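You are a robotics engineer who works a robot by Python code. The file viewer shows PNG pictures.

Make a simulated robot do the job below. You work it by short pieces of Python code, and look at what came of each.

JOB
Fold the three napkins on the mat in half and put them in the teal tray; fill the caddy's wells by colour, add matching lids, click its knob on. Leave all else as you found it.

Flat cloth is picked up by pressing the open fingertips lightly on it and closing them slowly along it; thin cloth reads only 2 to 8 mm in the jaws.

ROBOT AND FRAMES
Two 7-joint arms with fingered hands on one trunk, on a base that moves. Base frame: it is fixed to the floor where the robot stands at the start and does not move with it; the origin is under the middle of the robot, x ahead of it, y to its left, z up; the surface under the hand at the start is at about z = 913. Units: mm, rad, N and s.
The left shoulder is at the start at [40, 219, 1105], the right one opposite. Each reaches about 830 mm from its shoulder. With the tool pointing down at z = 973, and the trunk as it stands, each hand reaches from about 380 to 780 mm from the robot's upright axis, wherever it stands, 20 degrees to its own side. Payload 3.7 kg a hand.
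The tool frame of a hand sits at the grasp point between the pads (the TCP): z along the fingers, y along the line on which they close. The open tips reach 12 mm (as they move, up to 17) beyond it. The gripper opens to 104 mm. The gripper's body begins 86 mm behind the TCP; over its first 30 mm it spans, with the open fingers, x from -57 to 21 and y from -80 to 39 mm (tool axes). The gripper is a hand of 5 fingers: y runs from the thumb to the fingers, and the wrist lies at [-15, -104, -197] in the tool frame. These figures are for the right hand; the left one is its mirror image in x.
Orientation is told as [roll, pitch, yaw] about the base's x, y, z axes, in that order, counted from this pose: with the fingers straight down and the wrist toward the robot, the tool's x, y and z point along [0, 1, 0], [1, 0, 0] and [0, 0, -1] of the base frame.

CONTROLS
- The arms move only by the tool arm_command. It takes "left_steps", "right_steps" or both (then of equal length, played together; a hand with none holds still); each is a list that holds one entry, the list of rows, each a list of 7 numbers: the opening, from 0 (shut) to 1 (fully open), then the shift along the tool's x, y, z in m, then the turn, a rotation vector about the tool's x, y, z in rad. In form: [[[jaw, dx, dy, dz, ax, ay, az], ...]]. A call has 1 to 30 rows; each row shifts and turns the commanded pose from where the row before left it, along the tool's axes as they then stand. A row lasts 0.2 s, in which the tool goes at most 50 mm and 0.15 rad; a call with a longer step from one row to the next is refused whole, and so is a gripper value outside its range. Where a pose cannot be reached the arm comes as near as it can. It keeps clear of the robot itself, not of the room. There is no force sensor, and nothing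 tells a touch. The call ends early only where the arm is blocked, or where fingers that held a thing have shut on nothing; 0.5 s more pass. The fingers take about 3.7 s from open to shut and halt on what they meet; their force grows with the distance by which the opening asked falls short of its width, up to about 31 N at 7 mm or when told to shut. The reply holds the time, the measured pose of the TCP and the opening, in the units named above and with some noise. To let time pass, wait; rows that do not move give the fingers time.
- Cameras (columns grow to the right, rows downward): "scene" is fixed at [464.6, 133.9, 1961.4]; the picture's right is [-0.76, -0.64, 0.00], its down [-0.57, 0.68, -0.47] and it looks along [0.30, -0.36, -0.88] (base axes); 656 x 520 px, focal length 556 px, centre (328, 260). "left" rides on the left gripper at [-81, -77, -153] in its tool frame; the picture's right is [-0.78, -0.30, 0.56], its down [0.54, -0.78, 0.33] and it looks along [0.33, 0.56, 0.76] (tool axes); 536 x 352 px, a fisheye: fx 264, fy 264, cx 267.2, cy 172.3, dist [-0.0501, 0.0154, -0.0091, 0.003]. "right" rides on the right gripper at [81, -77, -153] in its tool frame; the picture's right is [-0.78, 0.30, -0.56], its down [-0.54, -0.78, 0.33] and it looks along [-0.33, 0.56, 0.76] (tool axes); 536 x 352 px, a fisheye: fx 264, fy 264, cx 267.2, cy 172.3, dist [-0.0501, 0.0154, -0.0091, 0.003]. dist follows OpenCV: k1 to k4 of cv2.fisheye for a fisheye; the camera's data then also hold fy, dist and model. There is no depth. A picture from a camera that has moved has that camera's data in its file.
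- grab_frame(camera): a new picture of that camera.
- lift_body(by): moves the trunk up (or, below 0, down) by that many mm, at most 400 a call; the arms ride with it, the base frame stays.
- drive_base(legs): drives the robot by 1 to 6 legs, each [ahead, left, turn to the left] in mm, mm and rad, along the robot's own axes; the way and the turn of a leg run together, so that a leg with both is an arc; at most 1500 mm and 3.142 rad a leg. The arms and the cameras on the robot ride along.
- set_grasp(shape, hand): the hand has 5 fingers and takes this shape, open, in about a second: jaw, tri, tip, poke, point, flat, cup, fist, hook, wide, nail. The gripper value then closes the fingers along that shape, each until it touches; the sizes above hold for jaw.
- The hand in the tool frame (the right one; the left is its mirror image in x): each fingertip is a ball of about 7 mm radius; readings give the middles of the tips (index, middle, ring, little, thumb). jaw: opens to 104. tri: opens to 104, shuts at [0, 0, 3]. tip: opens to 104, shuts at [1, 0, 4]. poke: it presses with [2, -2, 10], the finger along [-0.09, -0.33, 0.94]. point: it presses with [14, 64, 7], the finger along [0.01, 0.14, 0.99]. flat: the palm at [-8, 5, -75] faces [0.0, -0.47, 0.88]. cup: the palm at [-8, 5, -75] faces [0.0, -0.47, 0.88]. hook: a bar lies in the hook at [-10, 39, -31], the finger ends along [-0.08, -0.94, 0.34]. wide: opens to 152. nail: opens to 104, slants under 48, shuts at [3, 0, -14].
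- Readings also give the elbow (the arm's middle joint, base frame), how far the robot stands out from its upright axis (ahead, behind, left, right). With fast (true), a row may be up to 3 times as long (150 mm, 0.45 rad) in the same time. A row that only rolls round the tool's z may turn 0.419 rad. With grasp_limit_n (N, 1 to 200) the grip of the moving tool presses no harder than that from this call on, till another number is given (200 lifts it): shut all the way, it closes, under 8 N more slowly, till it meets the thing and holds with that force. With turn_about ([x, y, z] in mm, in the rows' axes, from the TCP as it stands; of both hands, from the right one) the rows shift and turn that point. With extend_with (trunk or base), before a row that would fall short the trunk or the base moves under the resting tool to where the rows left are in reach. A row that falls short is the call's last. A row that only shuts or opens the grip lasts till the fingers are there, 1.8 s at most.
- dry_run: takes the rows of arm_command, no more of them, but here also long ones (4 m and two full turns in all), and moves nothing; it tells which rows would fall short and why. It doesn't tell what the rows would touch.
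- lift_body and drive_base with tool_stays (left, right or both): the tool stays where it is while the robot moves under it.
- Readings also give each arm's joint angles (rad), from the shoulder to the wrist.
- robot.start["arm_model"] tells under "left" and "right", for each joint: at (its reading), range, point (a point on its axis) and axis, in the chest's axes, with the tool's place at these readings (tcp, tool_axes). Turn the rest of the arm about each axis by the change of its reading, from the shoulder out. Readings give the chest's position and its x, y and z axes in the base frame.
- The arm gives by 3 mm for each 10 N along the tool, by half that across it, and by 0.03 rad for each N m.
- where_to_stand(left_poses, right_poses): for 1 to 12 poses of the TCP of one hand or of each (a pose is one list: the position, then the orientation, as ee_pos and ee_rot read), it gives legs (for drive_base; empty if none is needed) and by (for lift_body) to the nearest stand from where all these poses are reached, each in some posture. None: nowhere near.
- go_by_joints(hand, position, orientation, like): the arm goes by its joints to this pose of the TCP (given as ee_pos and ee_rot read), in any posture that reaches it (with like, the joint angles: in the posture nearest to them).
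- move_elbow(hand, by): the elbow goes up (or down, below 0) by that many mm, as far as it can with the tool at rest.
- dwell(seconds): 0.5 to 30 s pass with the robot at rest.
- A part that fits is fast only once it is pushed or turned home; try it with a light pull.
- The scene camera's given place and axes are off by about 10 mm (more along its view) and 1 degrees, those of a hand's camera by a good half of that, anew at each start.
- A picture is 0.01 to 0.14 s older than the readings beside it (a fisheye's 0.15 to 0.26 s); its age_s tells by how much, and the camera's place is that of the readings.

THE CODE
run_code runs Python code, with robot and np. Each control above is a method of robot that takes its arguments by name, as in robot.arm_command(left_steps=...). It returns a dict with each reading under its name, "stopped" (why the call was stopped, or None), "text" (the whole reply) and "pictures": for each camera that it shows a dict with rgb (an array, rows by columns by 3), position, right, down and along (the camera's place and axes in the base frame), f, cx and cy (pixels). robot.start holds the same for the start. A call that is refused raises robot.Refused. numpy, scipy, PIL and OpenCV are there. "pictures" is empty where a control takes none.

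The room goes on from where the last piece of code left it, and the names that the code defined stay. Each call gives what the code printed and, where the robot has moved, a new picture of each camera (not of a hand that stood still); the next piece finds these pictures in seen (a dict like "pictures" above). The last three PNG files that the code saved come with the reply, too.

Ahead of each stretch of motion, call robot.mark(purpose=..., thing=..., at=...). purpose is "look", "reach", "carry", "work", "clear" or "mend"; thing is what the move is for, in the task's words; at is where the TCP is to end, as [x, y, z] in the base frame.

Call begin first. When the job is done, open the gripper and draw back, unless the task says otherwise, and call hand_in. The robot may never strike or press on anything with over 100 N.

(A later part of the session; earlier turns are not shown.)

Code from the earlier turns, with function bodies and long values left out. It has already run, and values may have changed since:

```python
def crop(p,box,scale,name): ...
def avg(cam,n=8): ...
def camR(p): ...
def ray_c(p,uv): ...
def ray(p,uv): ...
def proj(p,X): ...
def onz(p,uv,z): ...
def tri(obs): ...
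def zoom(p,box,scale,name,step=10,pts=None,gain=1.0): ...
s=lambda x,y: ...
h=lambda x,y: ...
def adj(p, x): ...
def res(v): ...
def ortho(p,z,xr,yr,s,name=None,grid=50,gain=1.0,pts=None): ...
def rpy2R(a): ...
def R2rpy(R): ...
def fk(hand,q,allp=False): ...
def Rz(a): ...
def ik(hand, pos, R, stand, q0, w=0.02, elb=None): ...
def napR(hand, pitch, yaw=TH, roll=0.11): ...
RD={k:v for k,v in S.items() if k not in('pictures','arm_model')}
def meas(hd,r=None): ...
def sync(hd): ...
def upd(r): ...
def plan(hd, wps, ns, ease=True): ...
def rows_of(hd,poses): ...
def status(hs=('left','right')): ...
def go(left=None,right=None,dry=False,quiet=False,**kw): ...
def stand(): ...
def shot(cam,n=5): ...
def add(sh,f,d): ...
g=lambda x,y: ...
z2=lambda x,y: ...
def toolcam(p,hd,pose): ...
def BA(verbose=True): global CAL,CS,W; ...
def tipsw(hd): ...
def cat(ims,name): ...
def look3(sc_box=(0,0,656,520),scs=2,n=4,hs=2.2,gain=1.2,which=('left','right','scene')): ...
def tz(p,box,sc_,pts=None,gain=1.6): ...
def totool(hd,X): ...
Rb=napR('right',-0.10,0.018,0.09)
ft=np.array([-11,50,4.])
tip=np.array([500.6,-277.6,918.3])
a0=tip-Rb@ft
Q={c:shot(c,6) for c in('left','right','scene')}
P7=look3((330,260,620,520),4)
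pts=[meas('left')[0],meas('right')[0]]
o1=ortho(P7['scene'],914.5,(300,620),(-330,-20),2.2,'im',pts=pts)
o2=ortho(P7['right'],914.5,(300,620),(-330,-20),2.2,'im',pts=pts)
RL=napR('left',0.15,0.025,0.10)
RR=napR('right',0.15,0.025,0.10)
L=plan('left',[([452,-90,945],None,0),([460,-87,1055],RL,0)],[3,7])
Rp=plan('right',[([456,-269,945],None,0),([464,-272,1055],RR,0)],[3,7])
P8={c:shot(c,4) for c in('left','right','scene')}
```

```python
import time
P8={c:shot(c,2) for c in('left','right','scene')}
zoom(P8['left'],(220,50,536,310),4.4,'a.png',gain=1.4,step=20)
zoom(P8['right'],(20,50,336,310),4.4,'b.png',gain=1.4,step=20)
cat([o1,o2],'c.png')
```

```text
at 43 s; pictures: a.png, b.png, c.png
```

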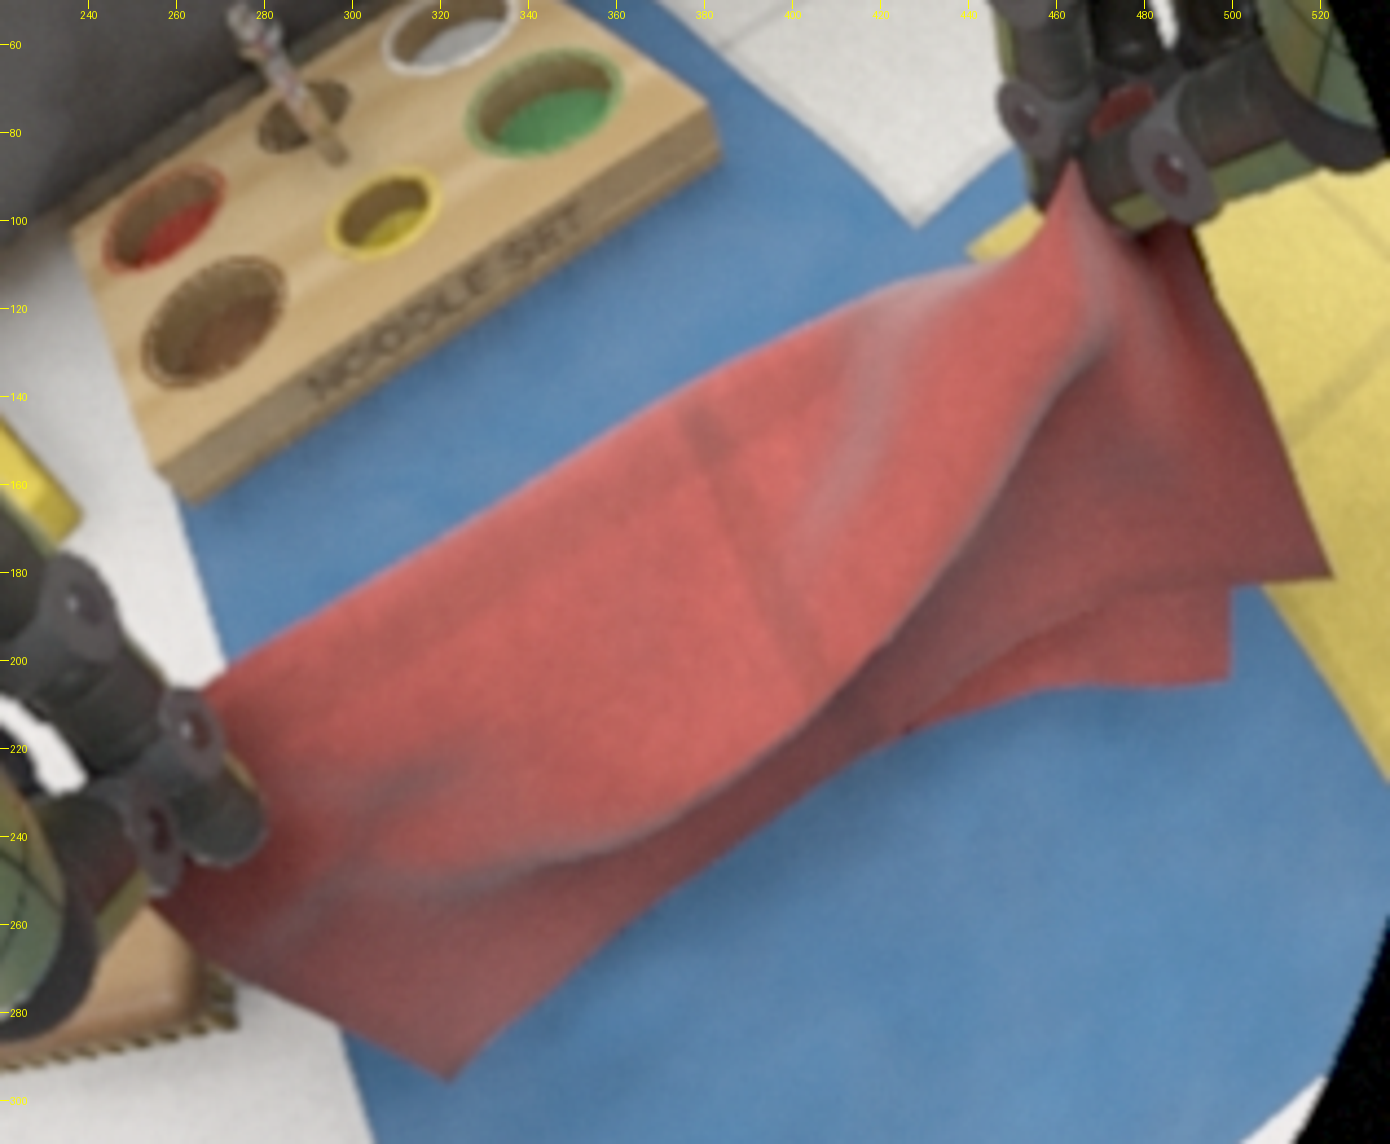

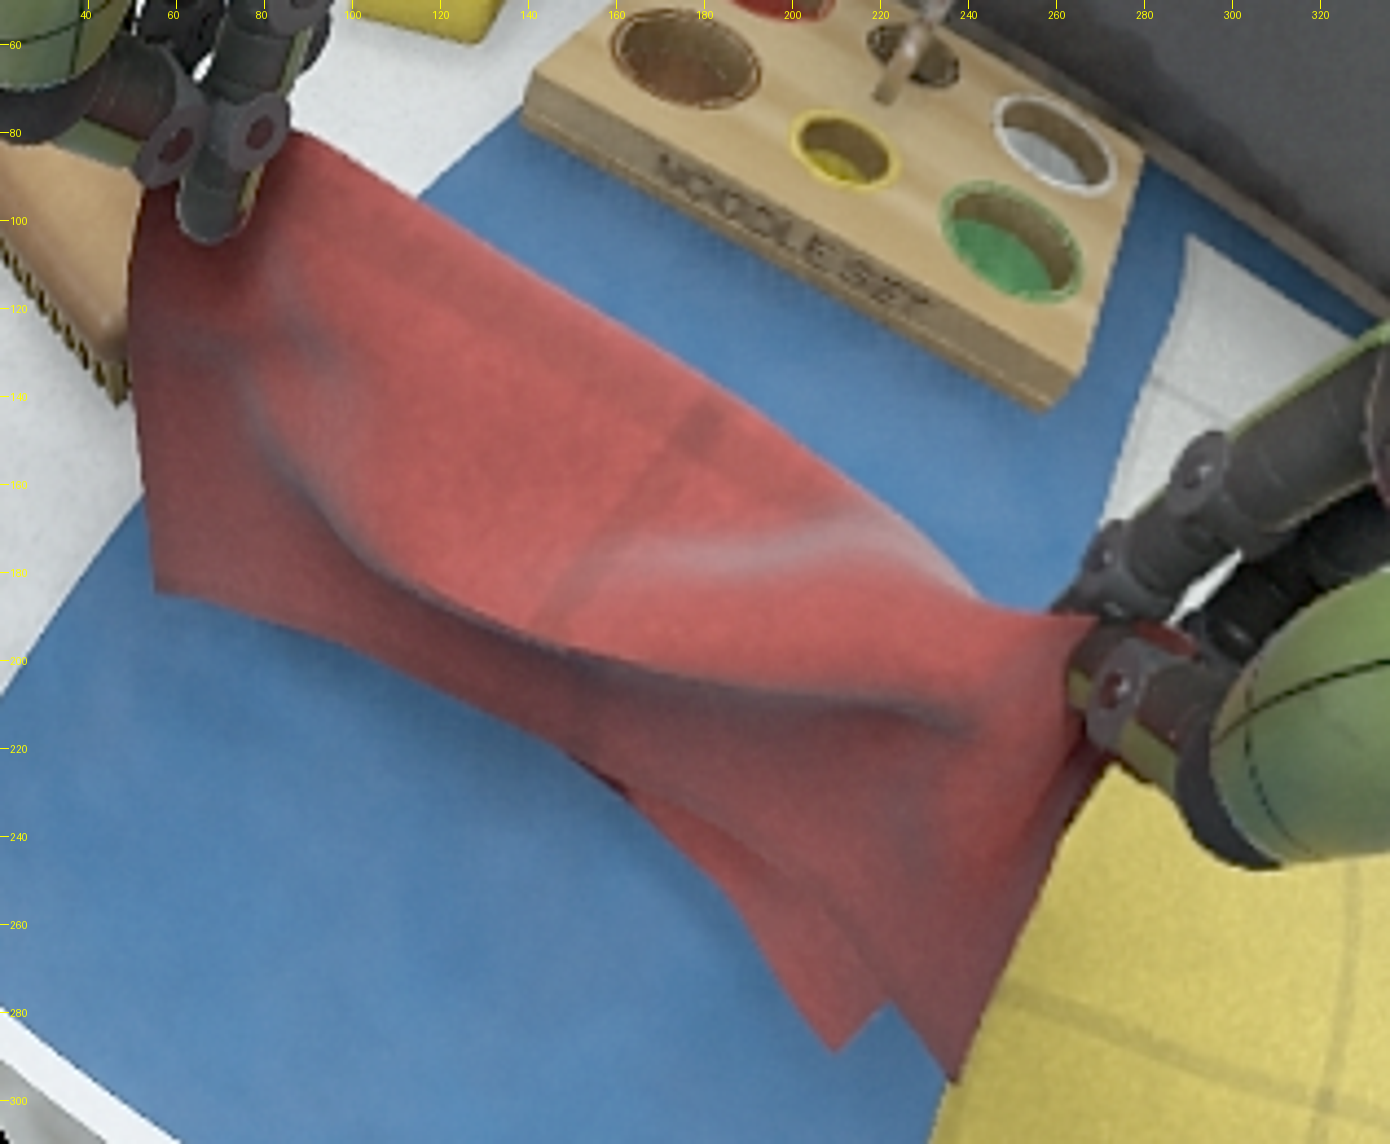

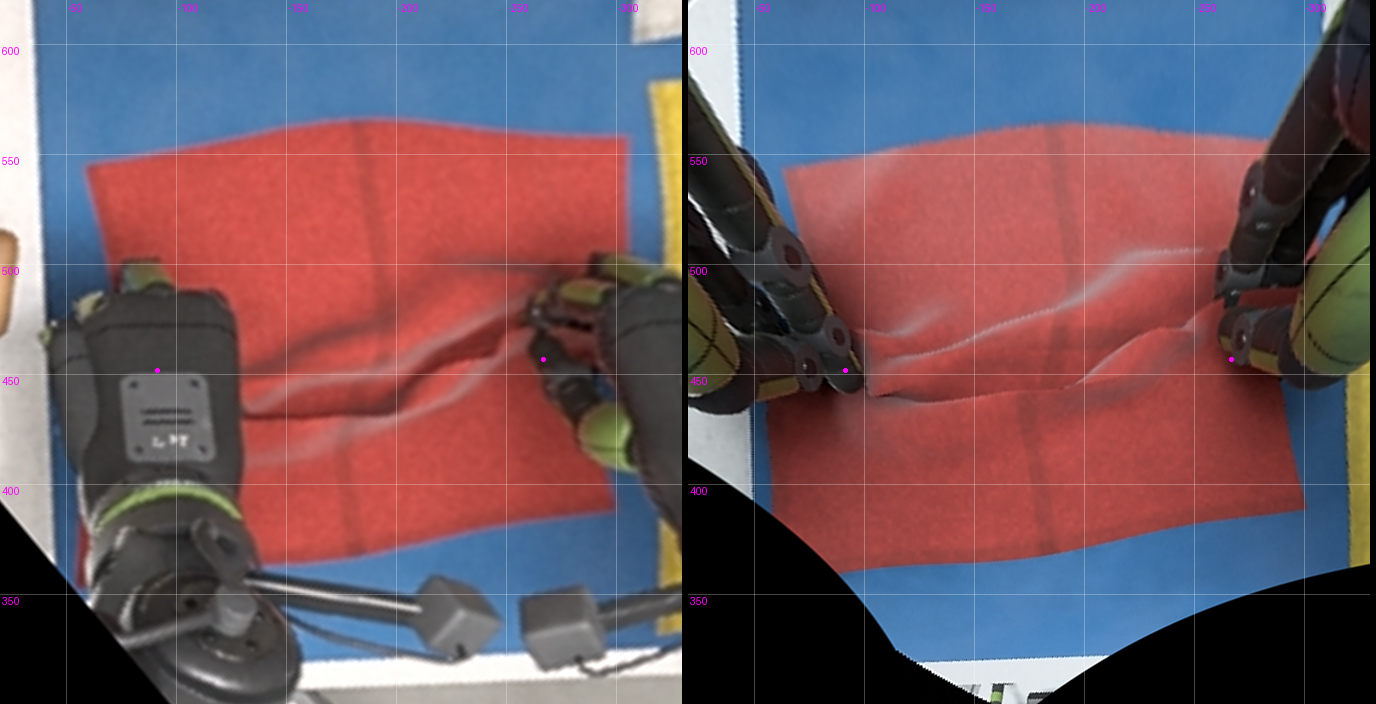

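```python
l_=lambda x,y:(220+x/4.4,50+y/4.4); r_=lambda x,y:(20+x/4.4,50+y/4.4)
for nm,a,b in [('NL',(449,1082),(155,590)),('NR',(1334,578),(958,1085)),('FR',(1229,681),(836,1053)),('centre',(698,428),(700,430)),('bulge',(825,680),(530,635)),('near mid edge',(905,735),(625,795))]:
    print(nm,*tri([(P8['left'],l_(*a)),(P8['right'],r_(*b))]))
print(tipsw('left'),tipsw('right'))
zoom(P8['scene'],(400,320,540,460),7,'a.png')
```

```text
NL [429. -73. 926.] [array([ 0. , -1.9]), array([-1.4,  1.1])]
NR [ 407.3 -289.7  995.1] [array([-0.5, -2.1]), array([-1.3,  1.5])]
FR [ 413.5 -275.9  954.3] [array([-0.4, -2.2]), array([-1.4,  1.5])]
centre [ 493.5 -186.2 1023.3] [array([-0.2, -0.5]), array([-0.3,  0.4])]
bulge [ 436.9 -181.4 1023.7] [array([0.1, 0.4]), array([ 0.3, -0.3])]
near mid edge [ 458.9 -209.   918.7] [array([-0.3, -2.2]), array([-1.5,  1.4])]
[[ 447.4  -92.  1056.1]
 [ 469.7  -75.1 1053.3]
 [ 459.   -59.  1053. ]
 [ 458.3  -43.7 1062.8]
 [ 457.5  -81.9 1058.9]] [[ 478.1 -263.3 1050.8]
 [ 469.2 -284.1 1051.2]
 [ 463.3 -299.1 1054.2]
 [ 467.5 -315.2 1062.7]
 [ 467.3 -265.3 1058.7]]
at 43 s; pictures: a.png
```

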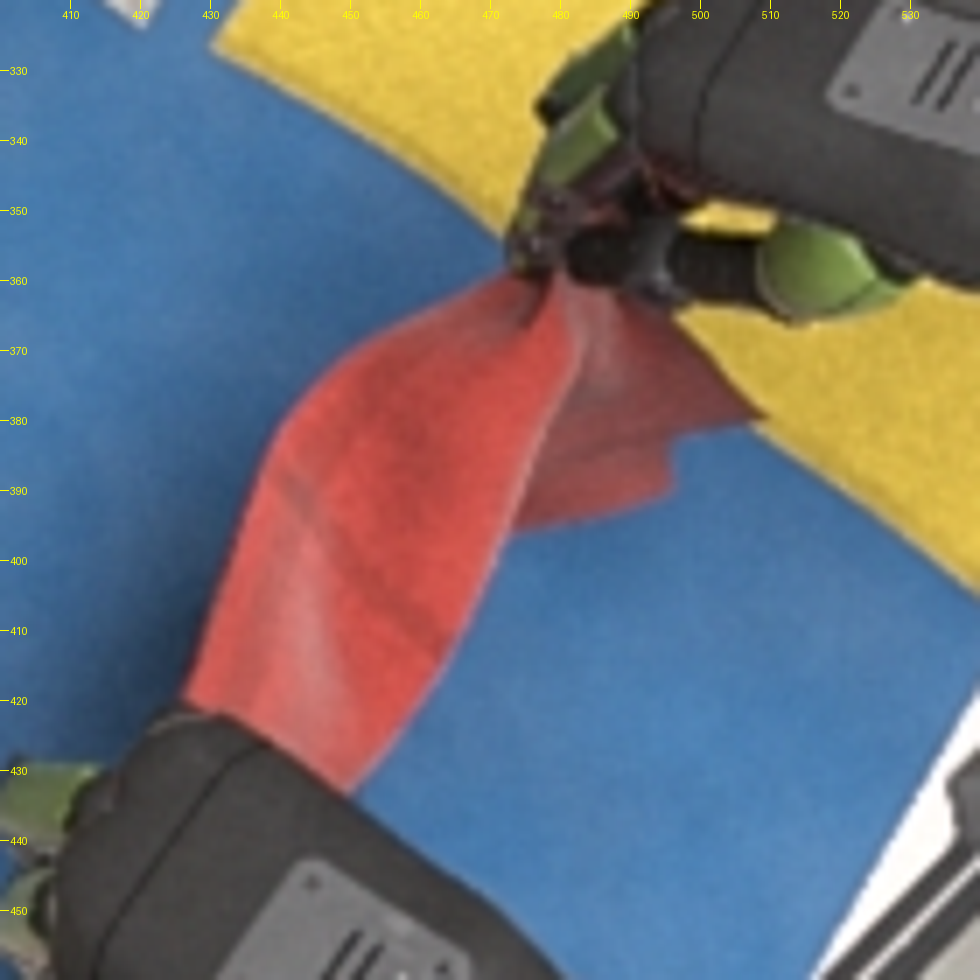

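```python
robot.mark(purpose='work',thing='red napkin: lay the fold on the mat',at=[580,-268,932])
RL=napR('left',0.0,0.025,0.10); RR=napR('right',0.0,0.025,0.10)
L=plan('left',[([505,-83,1010],None,0),([576,-81,936],RL,0)],[5,8]); Rp=plan('right',[([509,-269,1003],None,0),([580,-269,936],RR,0)],[5,8])
r=go(left=L,right=Rp)
print(RD['left_fingertips'],RD['right_fingertips'])
def napview(xr,yr,z=915,n=3,s_=2.2,gain=1.2):
    Q={c:shot(c,n) for c in('left','right','scene')}
    pts=list(tipsw('left'))+list(tipsw('right'))+[meas('left')[0],meas('right')[0]]
    cat([ortho(Q[c],z,xr,yr,s_,'im',pts=pts,gain=gain) for c in('left','right')],'a.png')
    ortho(Q['scene'],z,xr,yr,s_*1.4,'b.png',pts=pts)
    return Q
Q=napview((380,660),(-330,-20))
```

```text
t 46.6 stopped: None | base [18.0, -172.7, 0.035] chest [18.1, -173.5, 1223.6]
  left pos [574.8 -81.3 936.2] dev [-1.2 -0.3  0.2] rotdev [-0.001, -0.007, -0.002] w 4.6 elb [328.8, 193.9, 1226.0] q [1.6, 0.508, -1.909, 1.676, 0.88, -0.983, 1.503]
  right pos [ 578.9 -269.1  935.3] dev [-1.1 -0.1 -0.7] rotdev [-0.001, -0.003, -0.0] w 0.0 elb [303.0, -541.0, 1082.1] q [0.997, 0.576, -1.084, 1.721, 0.62, -1.333, 1.031]
[[-5.0, -11.7, -1.9], [11.8, 10.4, 2.6], [28.0, 0.2, -0.3], [42.3, 1.3, -11.5], [4.7, -1.0, -4.1]] [[8.0, 13.7, 5.7], [-10.1, -1.0, -1.2], [-26.9, -2.8, -2.5], [-41.7, 2.5, -11.9], [3.6, 6.0, -2.4]]
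at 47 s; pictures: scene, right, left, a.png, b.png
```

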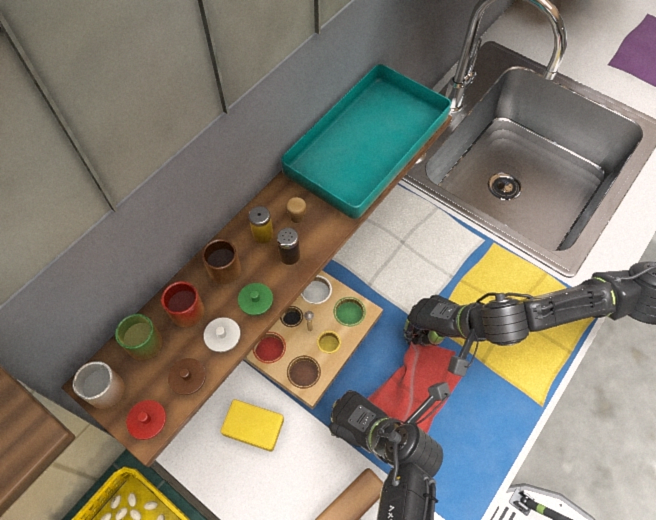

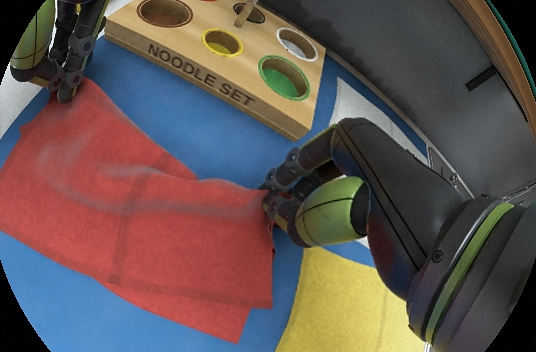

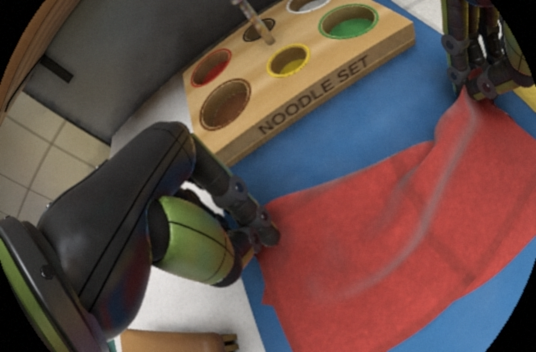

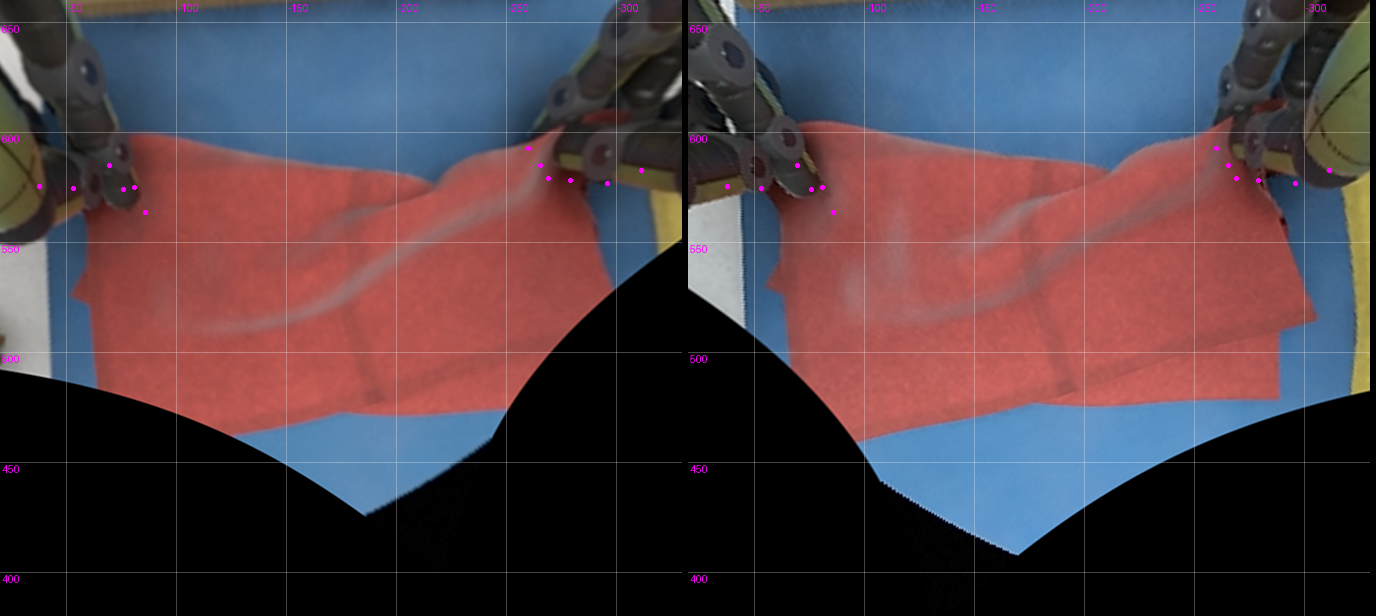

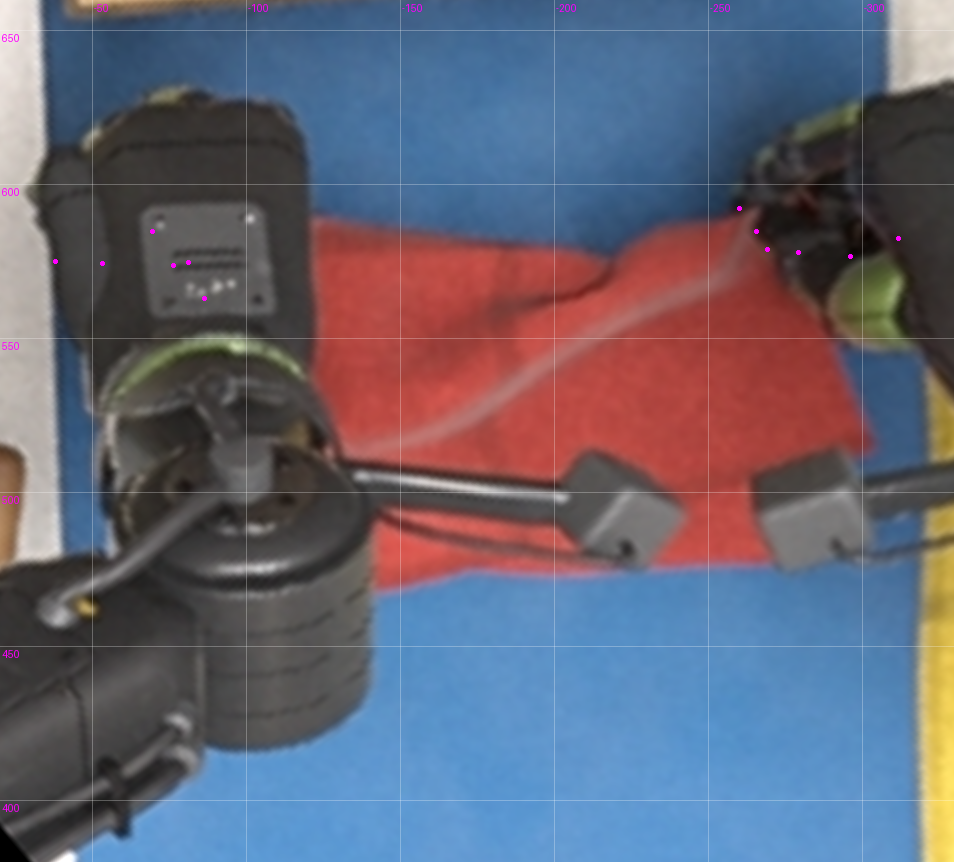

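```python
robot.mark(purpose='clear',thing='red napkin',at=[540,-275,1010])
L=plan('left',[([576,-81,938],RL,0.22),([574,-80,965],RL,0.35),([530,-70,1010],RL,0.45)],[4,3,4]); Rp=plan('right',[([582,-269,938],RR,0.22),([582,-270,965],RR,0.35),([535,-285,1010],RR,0.45)],[4,3,4])
r=go(left=L,right=Rp)
print(RD['left_fingertips'],RD['right_fingertips'])
Q=napview((380,660),(-330,-20))
```

```text
t 51.2 stopped: None | base [18.0, -172.7, 0.035] chest [17.6, -173.5, 1223.4]
  left pos [ 529.4  -69.4 1010.3] dev [-0.6  0.6  0.3] rotdev [0.001, 0.002, -0.001] w 45.1 elb [306.0, 226.0, 1268.9] q [1.761, 0.627, -1.862, 1.918, 1.004, -1.126, 1.506]
  right pos [ 533.8 -285.5 1008.2] dev [-1.2 -0.5 -1.8] rotdev [-0.001, -0.003, -0.0] w 46.7 elb [298.3, -568.1, 1106.9] q [1.059, 0.674, -0.995, 1.969, 0.737, -1.541, 1.077]
[[-5.9, 29.7, 4.1], [10.7, 29.8, 4.6], [28.0, 30.5, 0.0], [42.4, 32.5, -12.2], [0.2, -31.1, 2.7]] [[6.4, 29.6, 3.5], [-11.1, 31.1, 3.9], [-27.7, 30.4, -0.2], [-42.3, 33.0, -11.8], [0.6, -31.6, 3.0]]
at 51 s; pictures: scene, right, left, a.png, b.png
```

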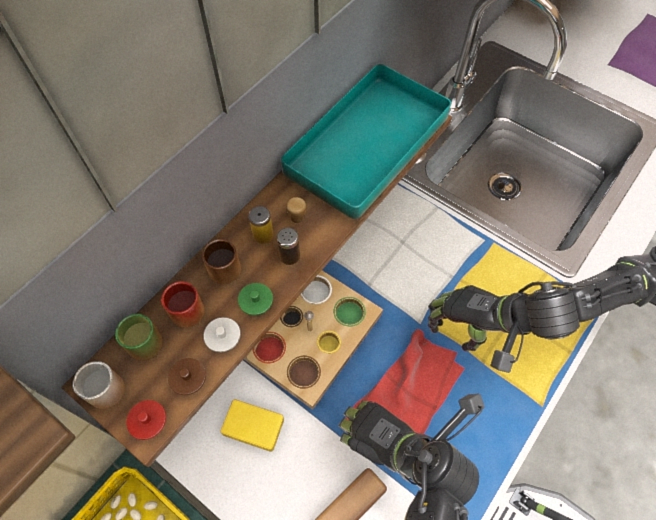

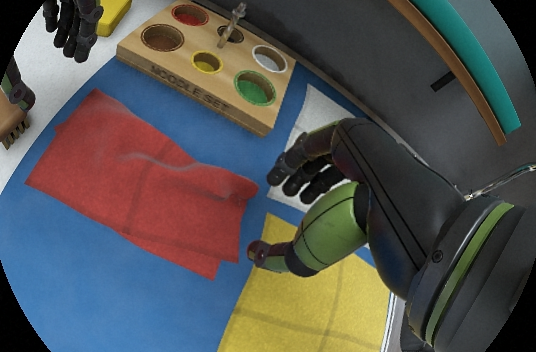

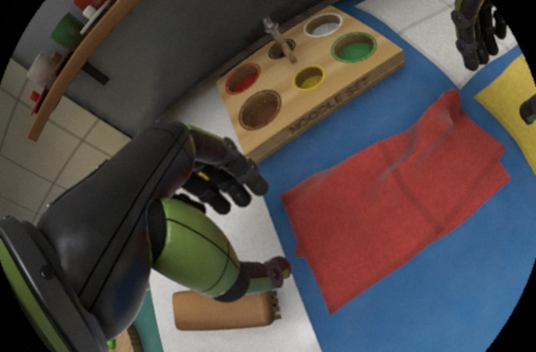

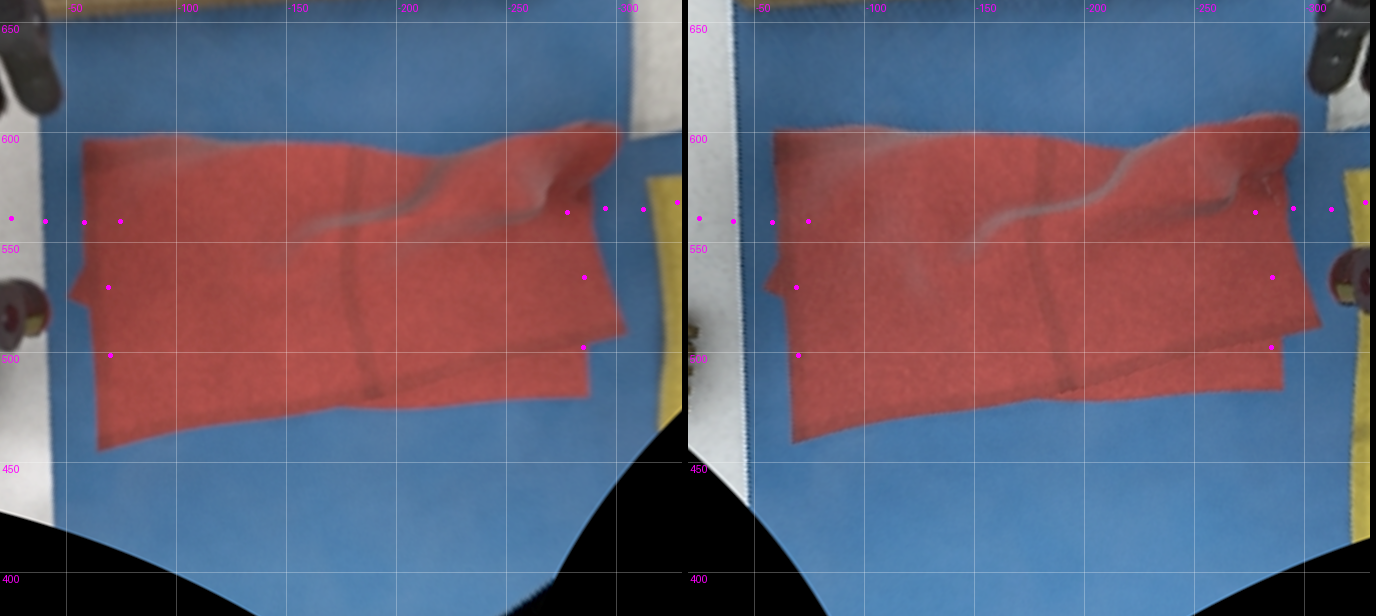

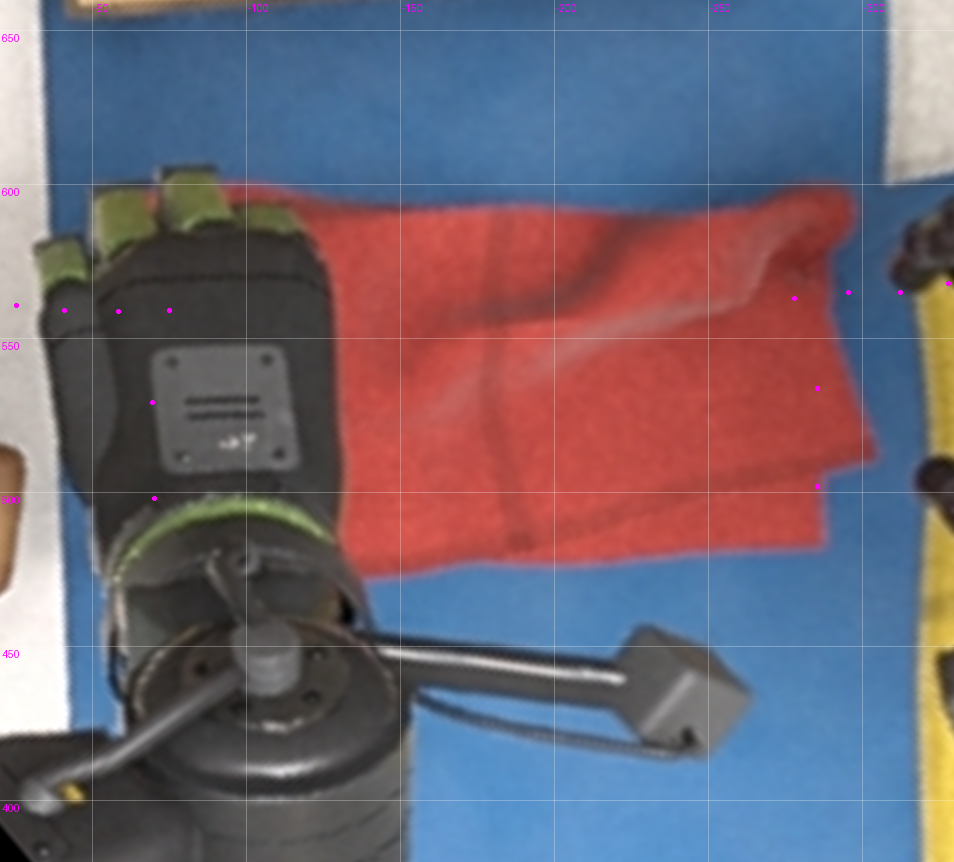

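```python
Q={c:shot(c,14) for c in('left','right','scene')}
def enh(a,lo=1,hi=99,mask=True):
    a=a.astype(float); m=(a[...,0]>a[...,2]*1.3); g_=a.sum(-1)
    l,h_=np.percentile(g_[m],[lo,hi]); o_=np.clip((g_-l)/(h_-l),0,1)*255
    return np.where(m[...,None],np.stack([o_]*3,-1),a).astype(np.uint8)
zoom(enh(Q['right']['rgb']),(15,75,275,290),5.4,'a.png',step=20)
zoom(enh(Q['left']['rgb']),(270,75,530,320),5,'b.png',step=20)
zoom(enh(Q['scene']['rgb']),(350,315,480,445),8,'c.png',step=20)
```

```text
at 51 s; pictures: a.png, b.png, c.png
```

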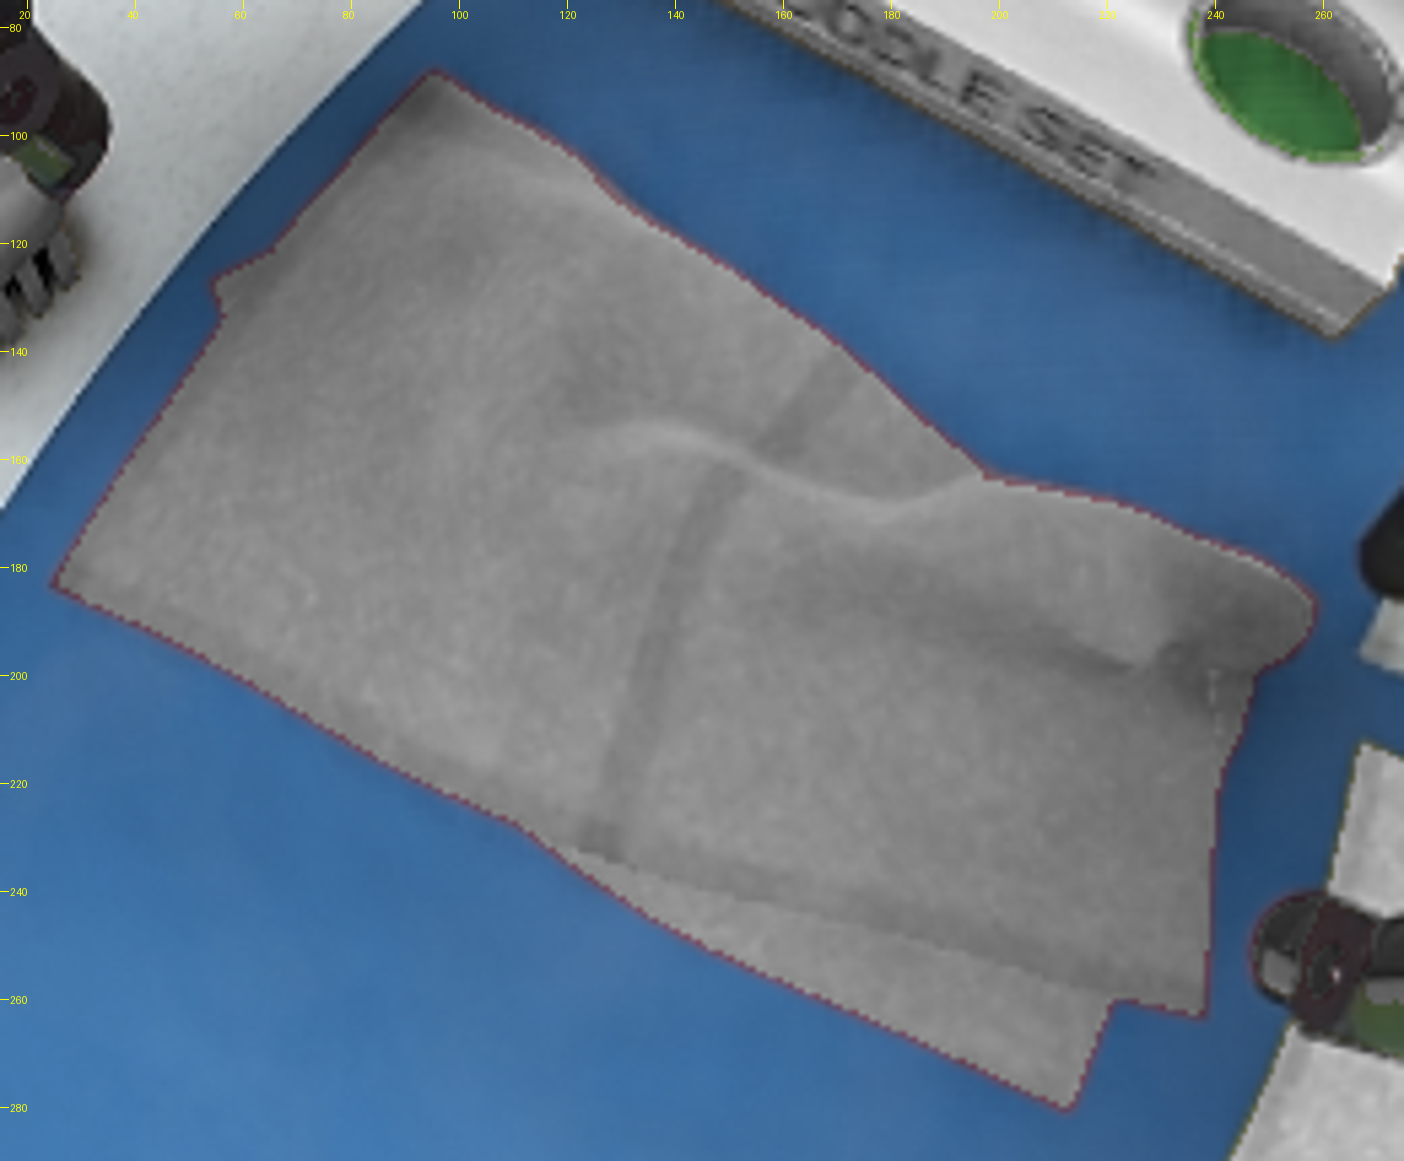

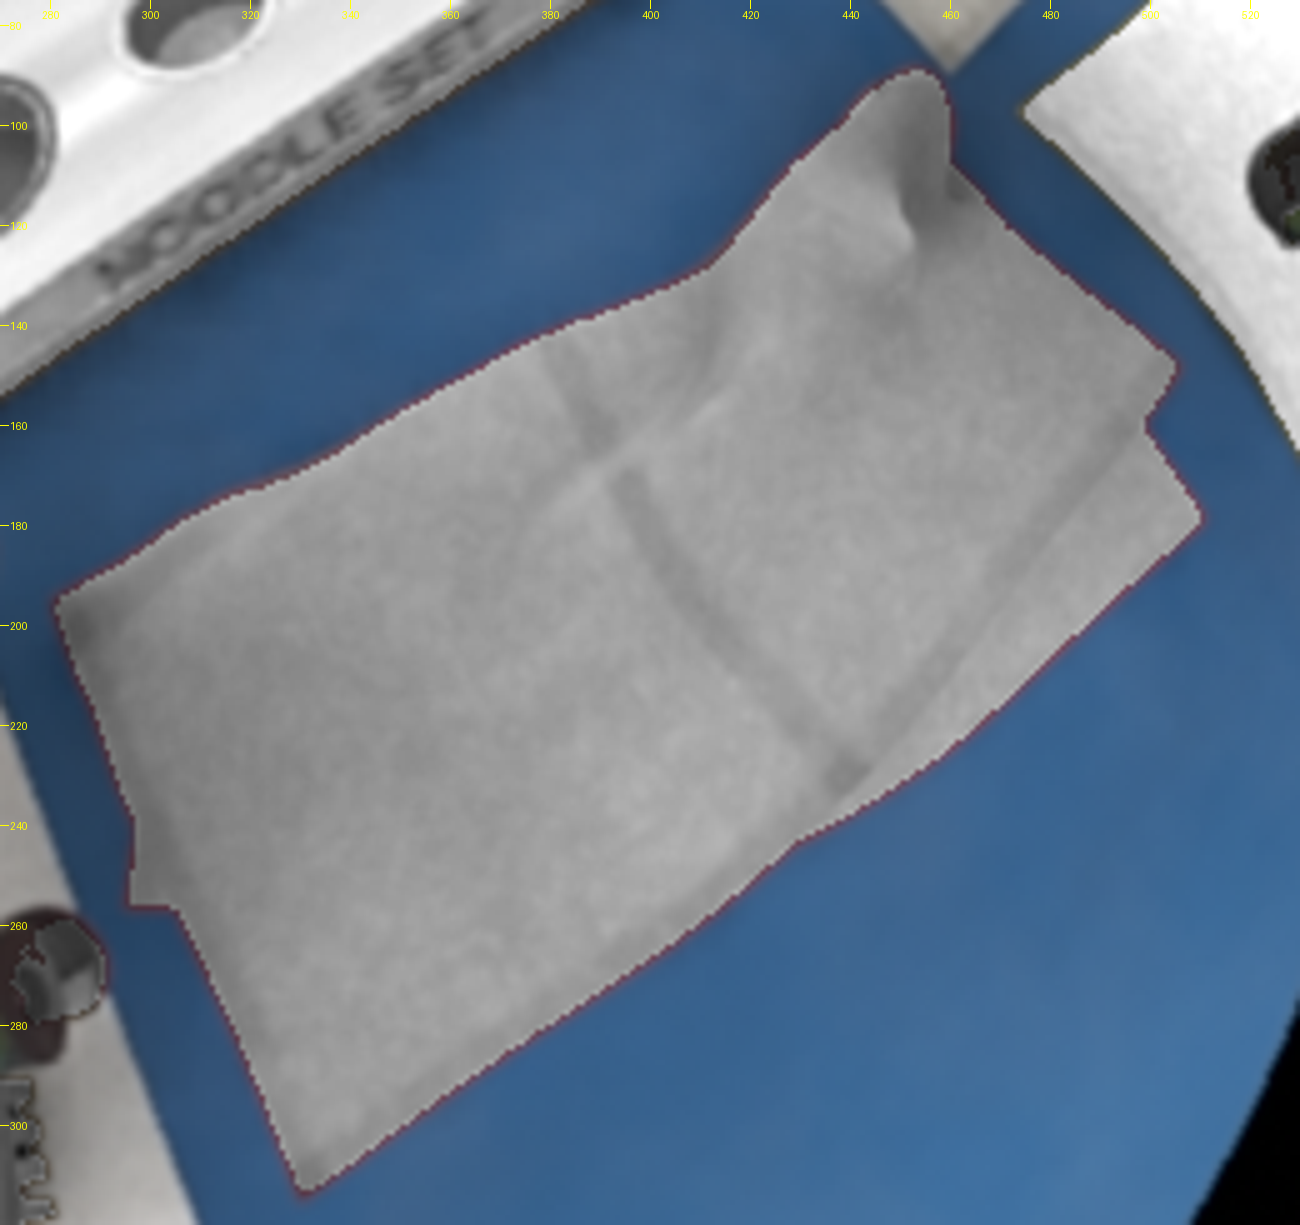

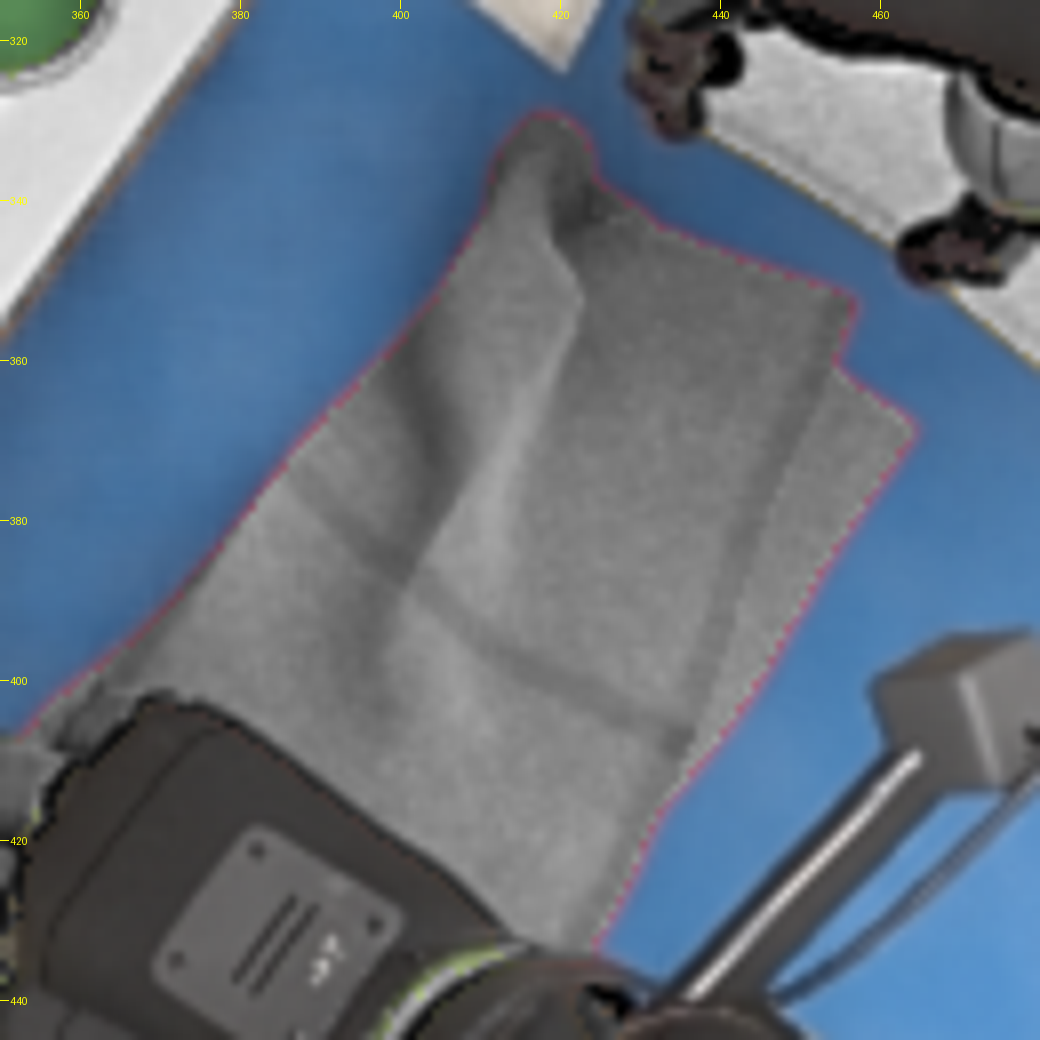

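```python
robot.mark(purpose='work',thing='red napkin: square the top layer',at=[470,-255,930])
Rb=napR('right',-0.12,0.018,0.09); ft=np.array([-11,30.5,4.])
a0=np.array([535,-280,920.5])-Rb@ft; print(a0)
Rp=plan('right',[(a0+[0,0,14],Rb,0.45),(a0,Rb,0.45),(a0+[-42,12,0],Rb,0.45),(a0+[-42,12,14],Rb,0.45),([520,-280,975],RR,0.45)],[4,3,8,2,4])
r=go(right=Rp)
Q=napview((380,660),(-330,-20))
```

```text
[ 505.1 -269.9  929.1]
t 55.7 stopped: None | base [18.0, -172.7, 0.035] chest [17.6, -173.5, 1223.4]
  right pos [ 518.7 -280.3  974.3] dev [-1.3 -0.3 -0.7] rotdev [-0.001, 0.004, 0.001] w 46.9 elb [288.1, -572.1, 1094.0] q [0.998, 0.688, -1.047, 2.005, 0.674, -1.499, 1.127]
at 56 s; pictures: scene, right, a.png, b.png
```

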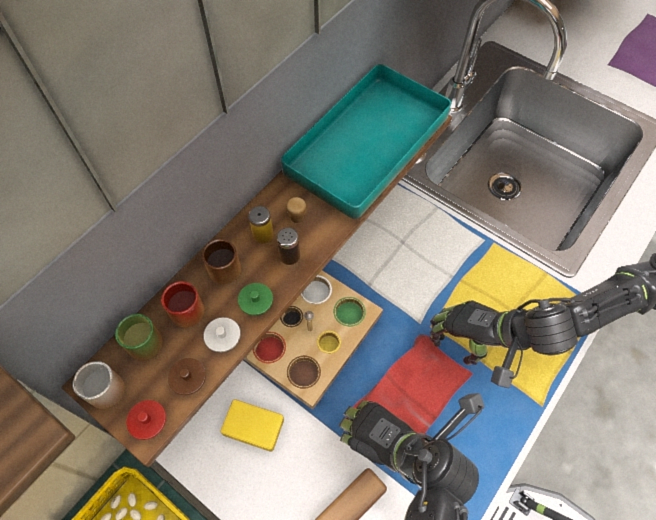

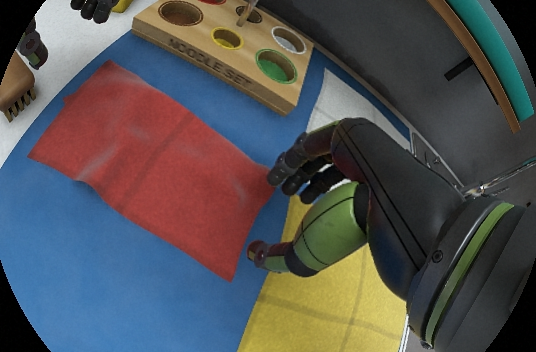

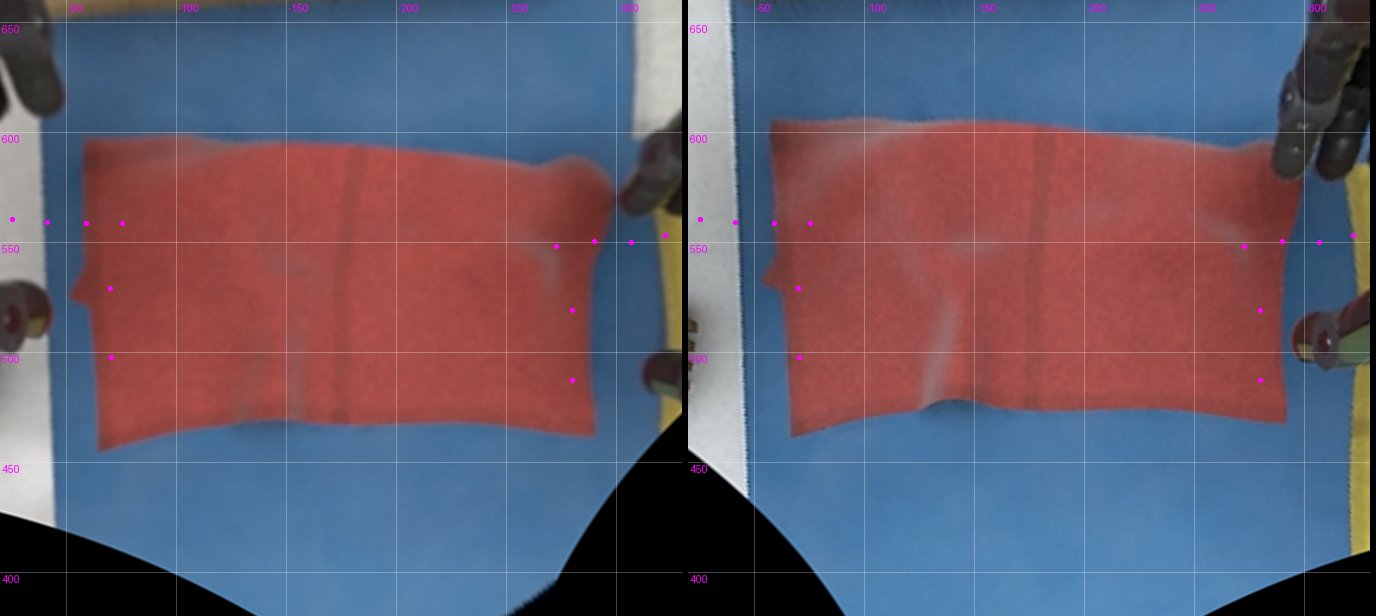

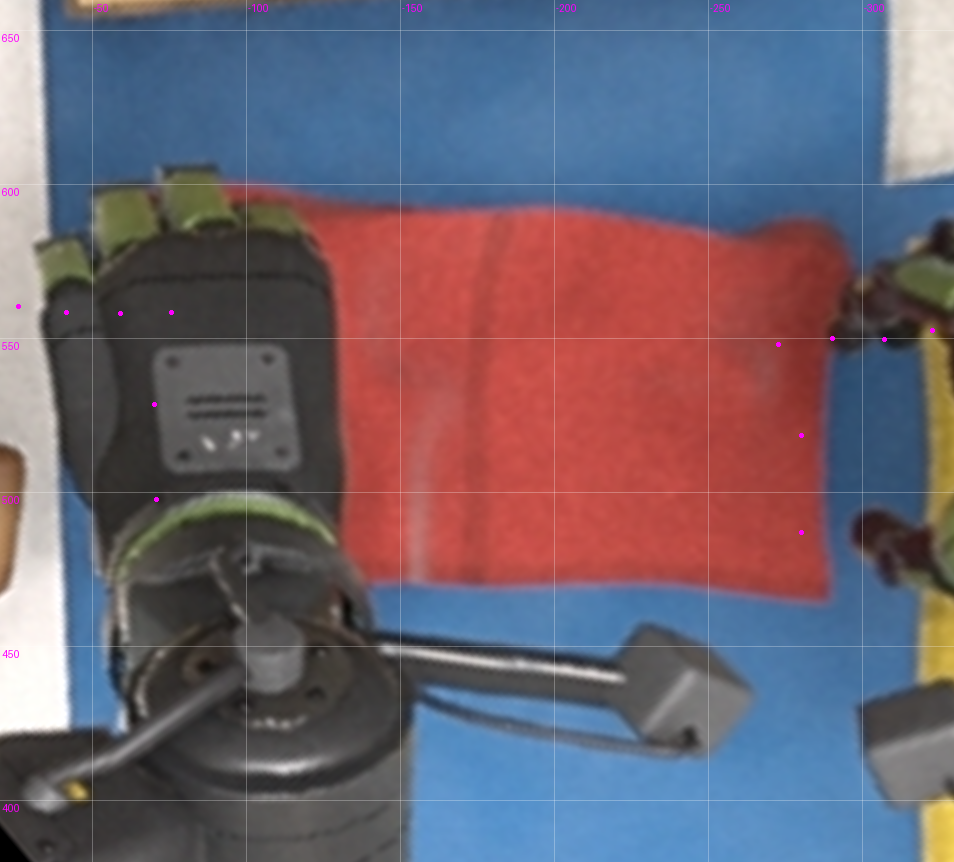

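```python
robot.mark(purpose='reach',thing='red napkin: its crease, for the carry',at=[545,-266,925])
th=np.array([0,-25.5,3.])
RLp=napR('left',0.24,0.0,0.10); RRp=napR('right',0.22,0.0,0.10)
aL=np.array([561,-89,918.8])-RLp@th; aR=np.array([564,-266,919.8])-RRp@th
J=0.345
L=plan('left',[(aL+[0,0,16],RLp,J),(aL,RLp,J),(aL+[-48,0,0],RLp,J)],[6,3,9])
Rp=plan('right',[(aR+[0,0,22],RRp,J),(aR,RRp,J),(aR+[-42,0,0],RRp,J)],[6,3,9])
go(left=L,right=Rp,dry=True)
r=go(left=L,right=Rp)
print(tipsw('left'),tipsw('right'))
Q=napview((380,660),(-330,-20))
```

```text
left 18 rows, max step 20.5 0.058
right 18 rows, max step 17.5 0.053
every row is in reach
left fingertips at the last pose, as now bent (base frame): [[565.0, -95.0, 932.0], [566.0, -78.0, 930.0], [566.0, -61.0, 933.0], [566.0, -45.0, 943.0], [505.0, -89.0, 917.0]]
right fingertips at the last pose, as now bent (base frame): [[575.0, -260.0, 930.0], [576.0, -277.0, 929.0], [575.0, -294.0, 931.0], [575.0, -310.0, 942.0], [514.0, -266.0, 917.0]]
t 59.8 stopped: None | base [18.1, -172.7, 0.035] chest [17.2, -173.6, 1223.4]
  left pos [536.4 -88.9 929.7] dev [-0.7 -0.2  1.9] rotdev [-0.003, -0.003, 0.004] w 36.2 elb [318.1, 210.9, 1201.9] q [1.518, 0.567, -1.951, 1.95, 0.393, -1.138, 1.827]
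  right pos [ 546.3 -265.6  930.4] dev [0.1 0.7 2.1] rotdev [0.003, -0.002, -0.001] w 36.6 elb [272.1, -562.0, 1058.1] q [0.857, 0.651, -1.127, 1.969, 0.278, -1.316, 1.237]
[[561.2 -94.6 931.9]
 [562.5 -77.9 931.1]
 [561.7 -61.3 932.9]
 [560.6 -43.8 943.7]
 [511.6 -89.3 920.3]] [[ 572.2 -259.   932.4]
 [ 571.1 -276.3  930.7]
 [ 572.7 -294.2  933.5]
 [ 571.6 -309.7  943.3]
 [ 521.6 -264.7  922.1]]
at 60 s; pictures: scene, right, left, a.png, b.png
```

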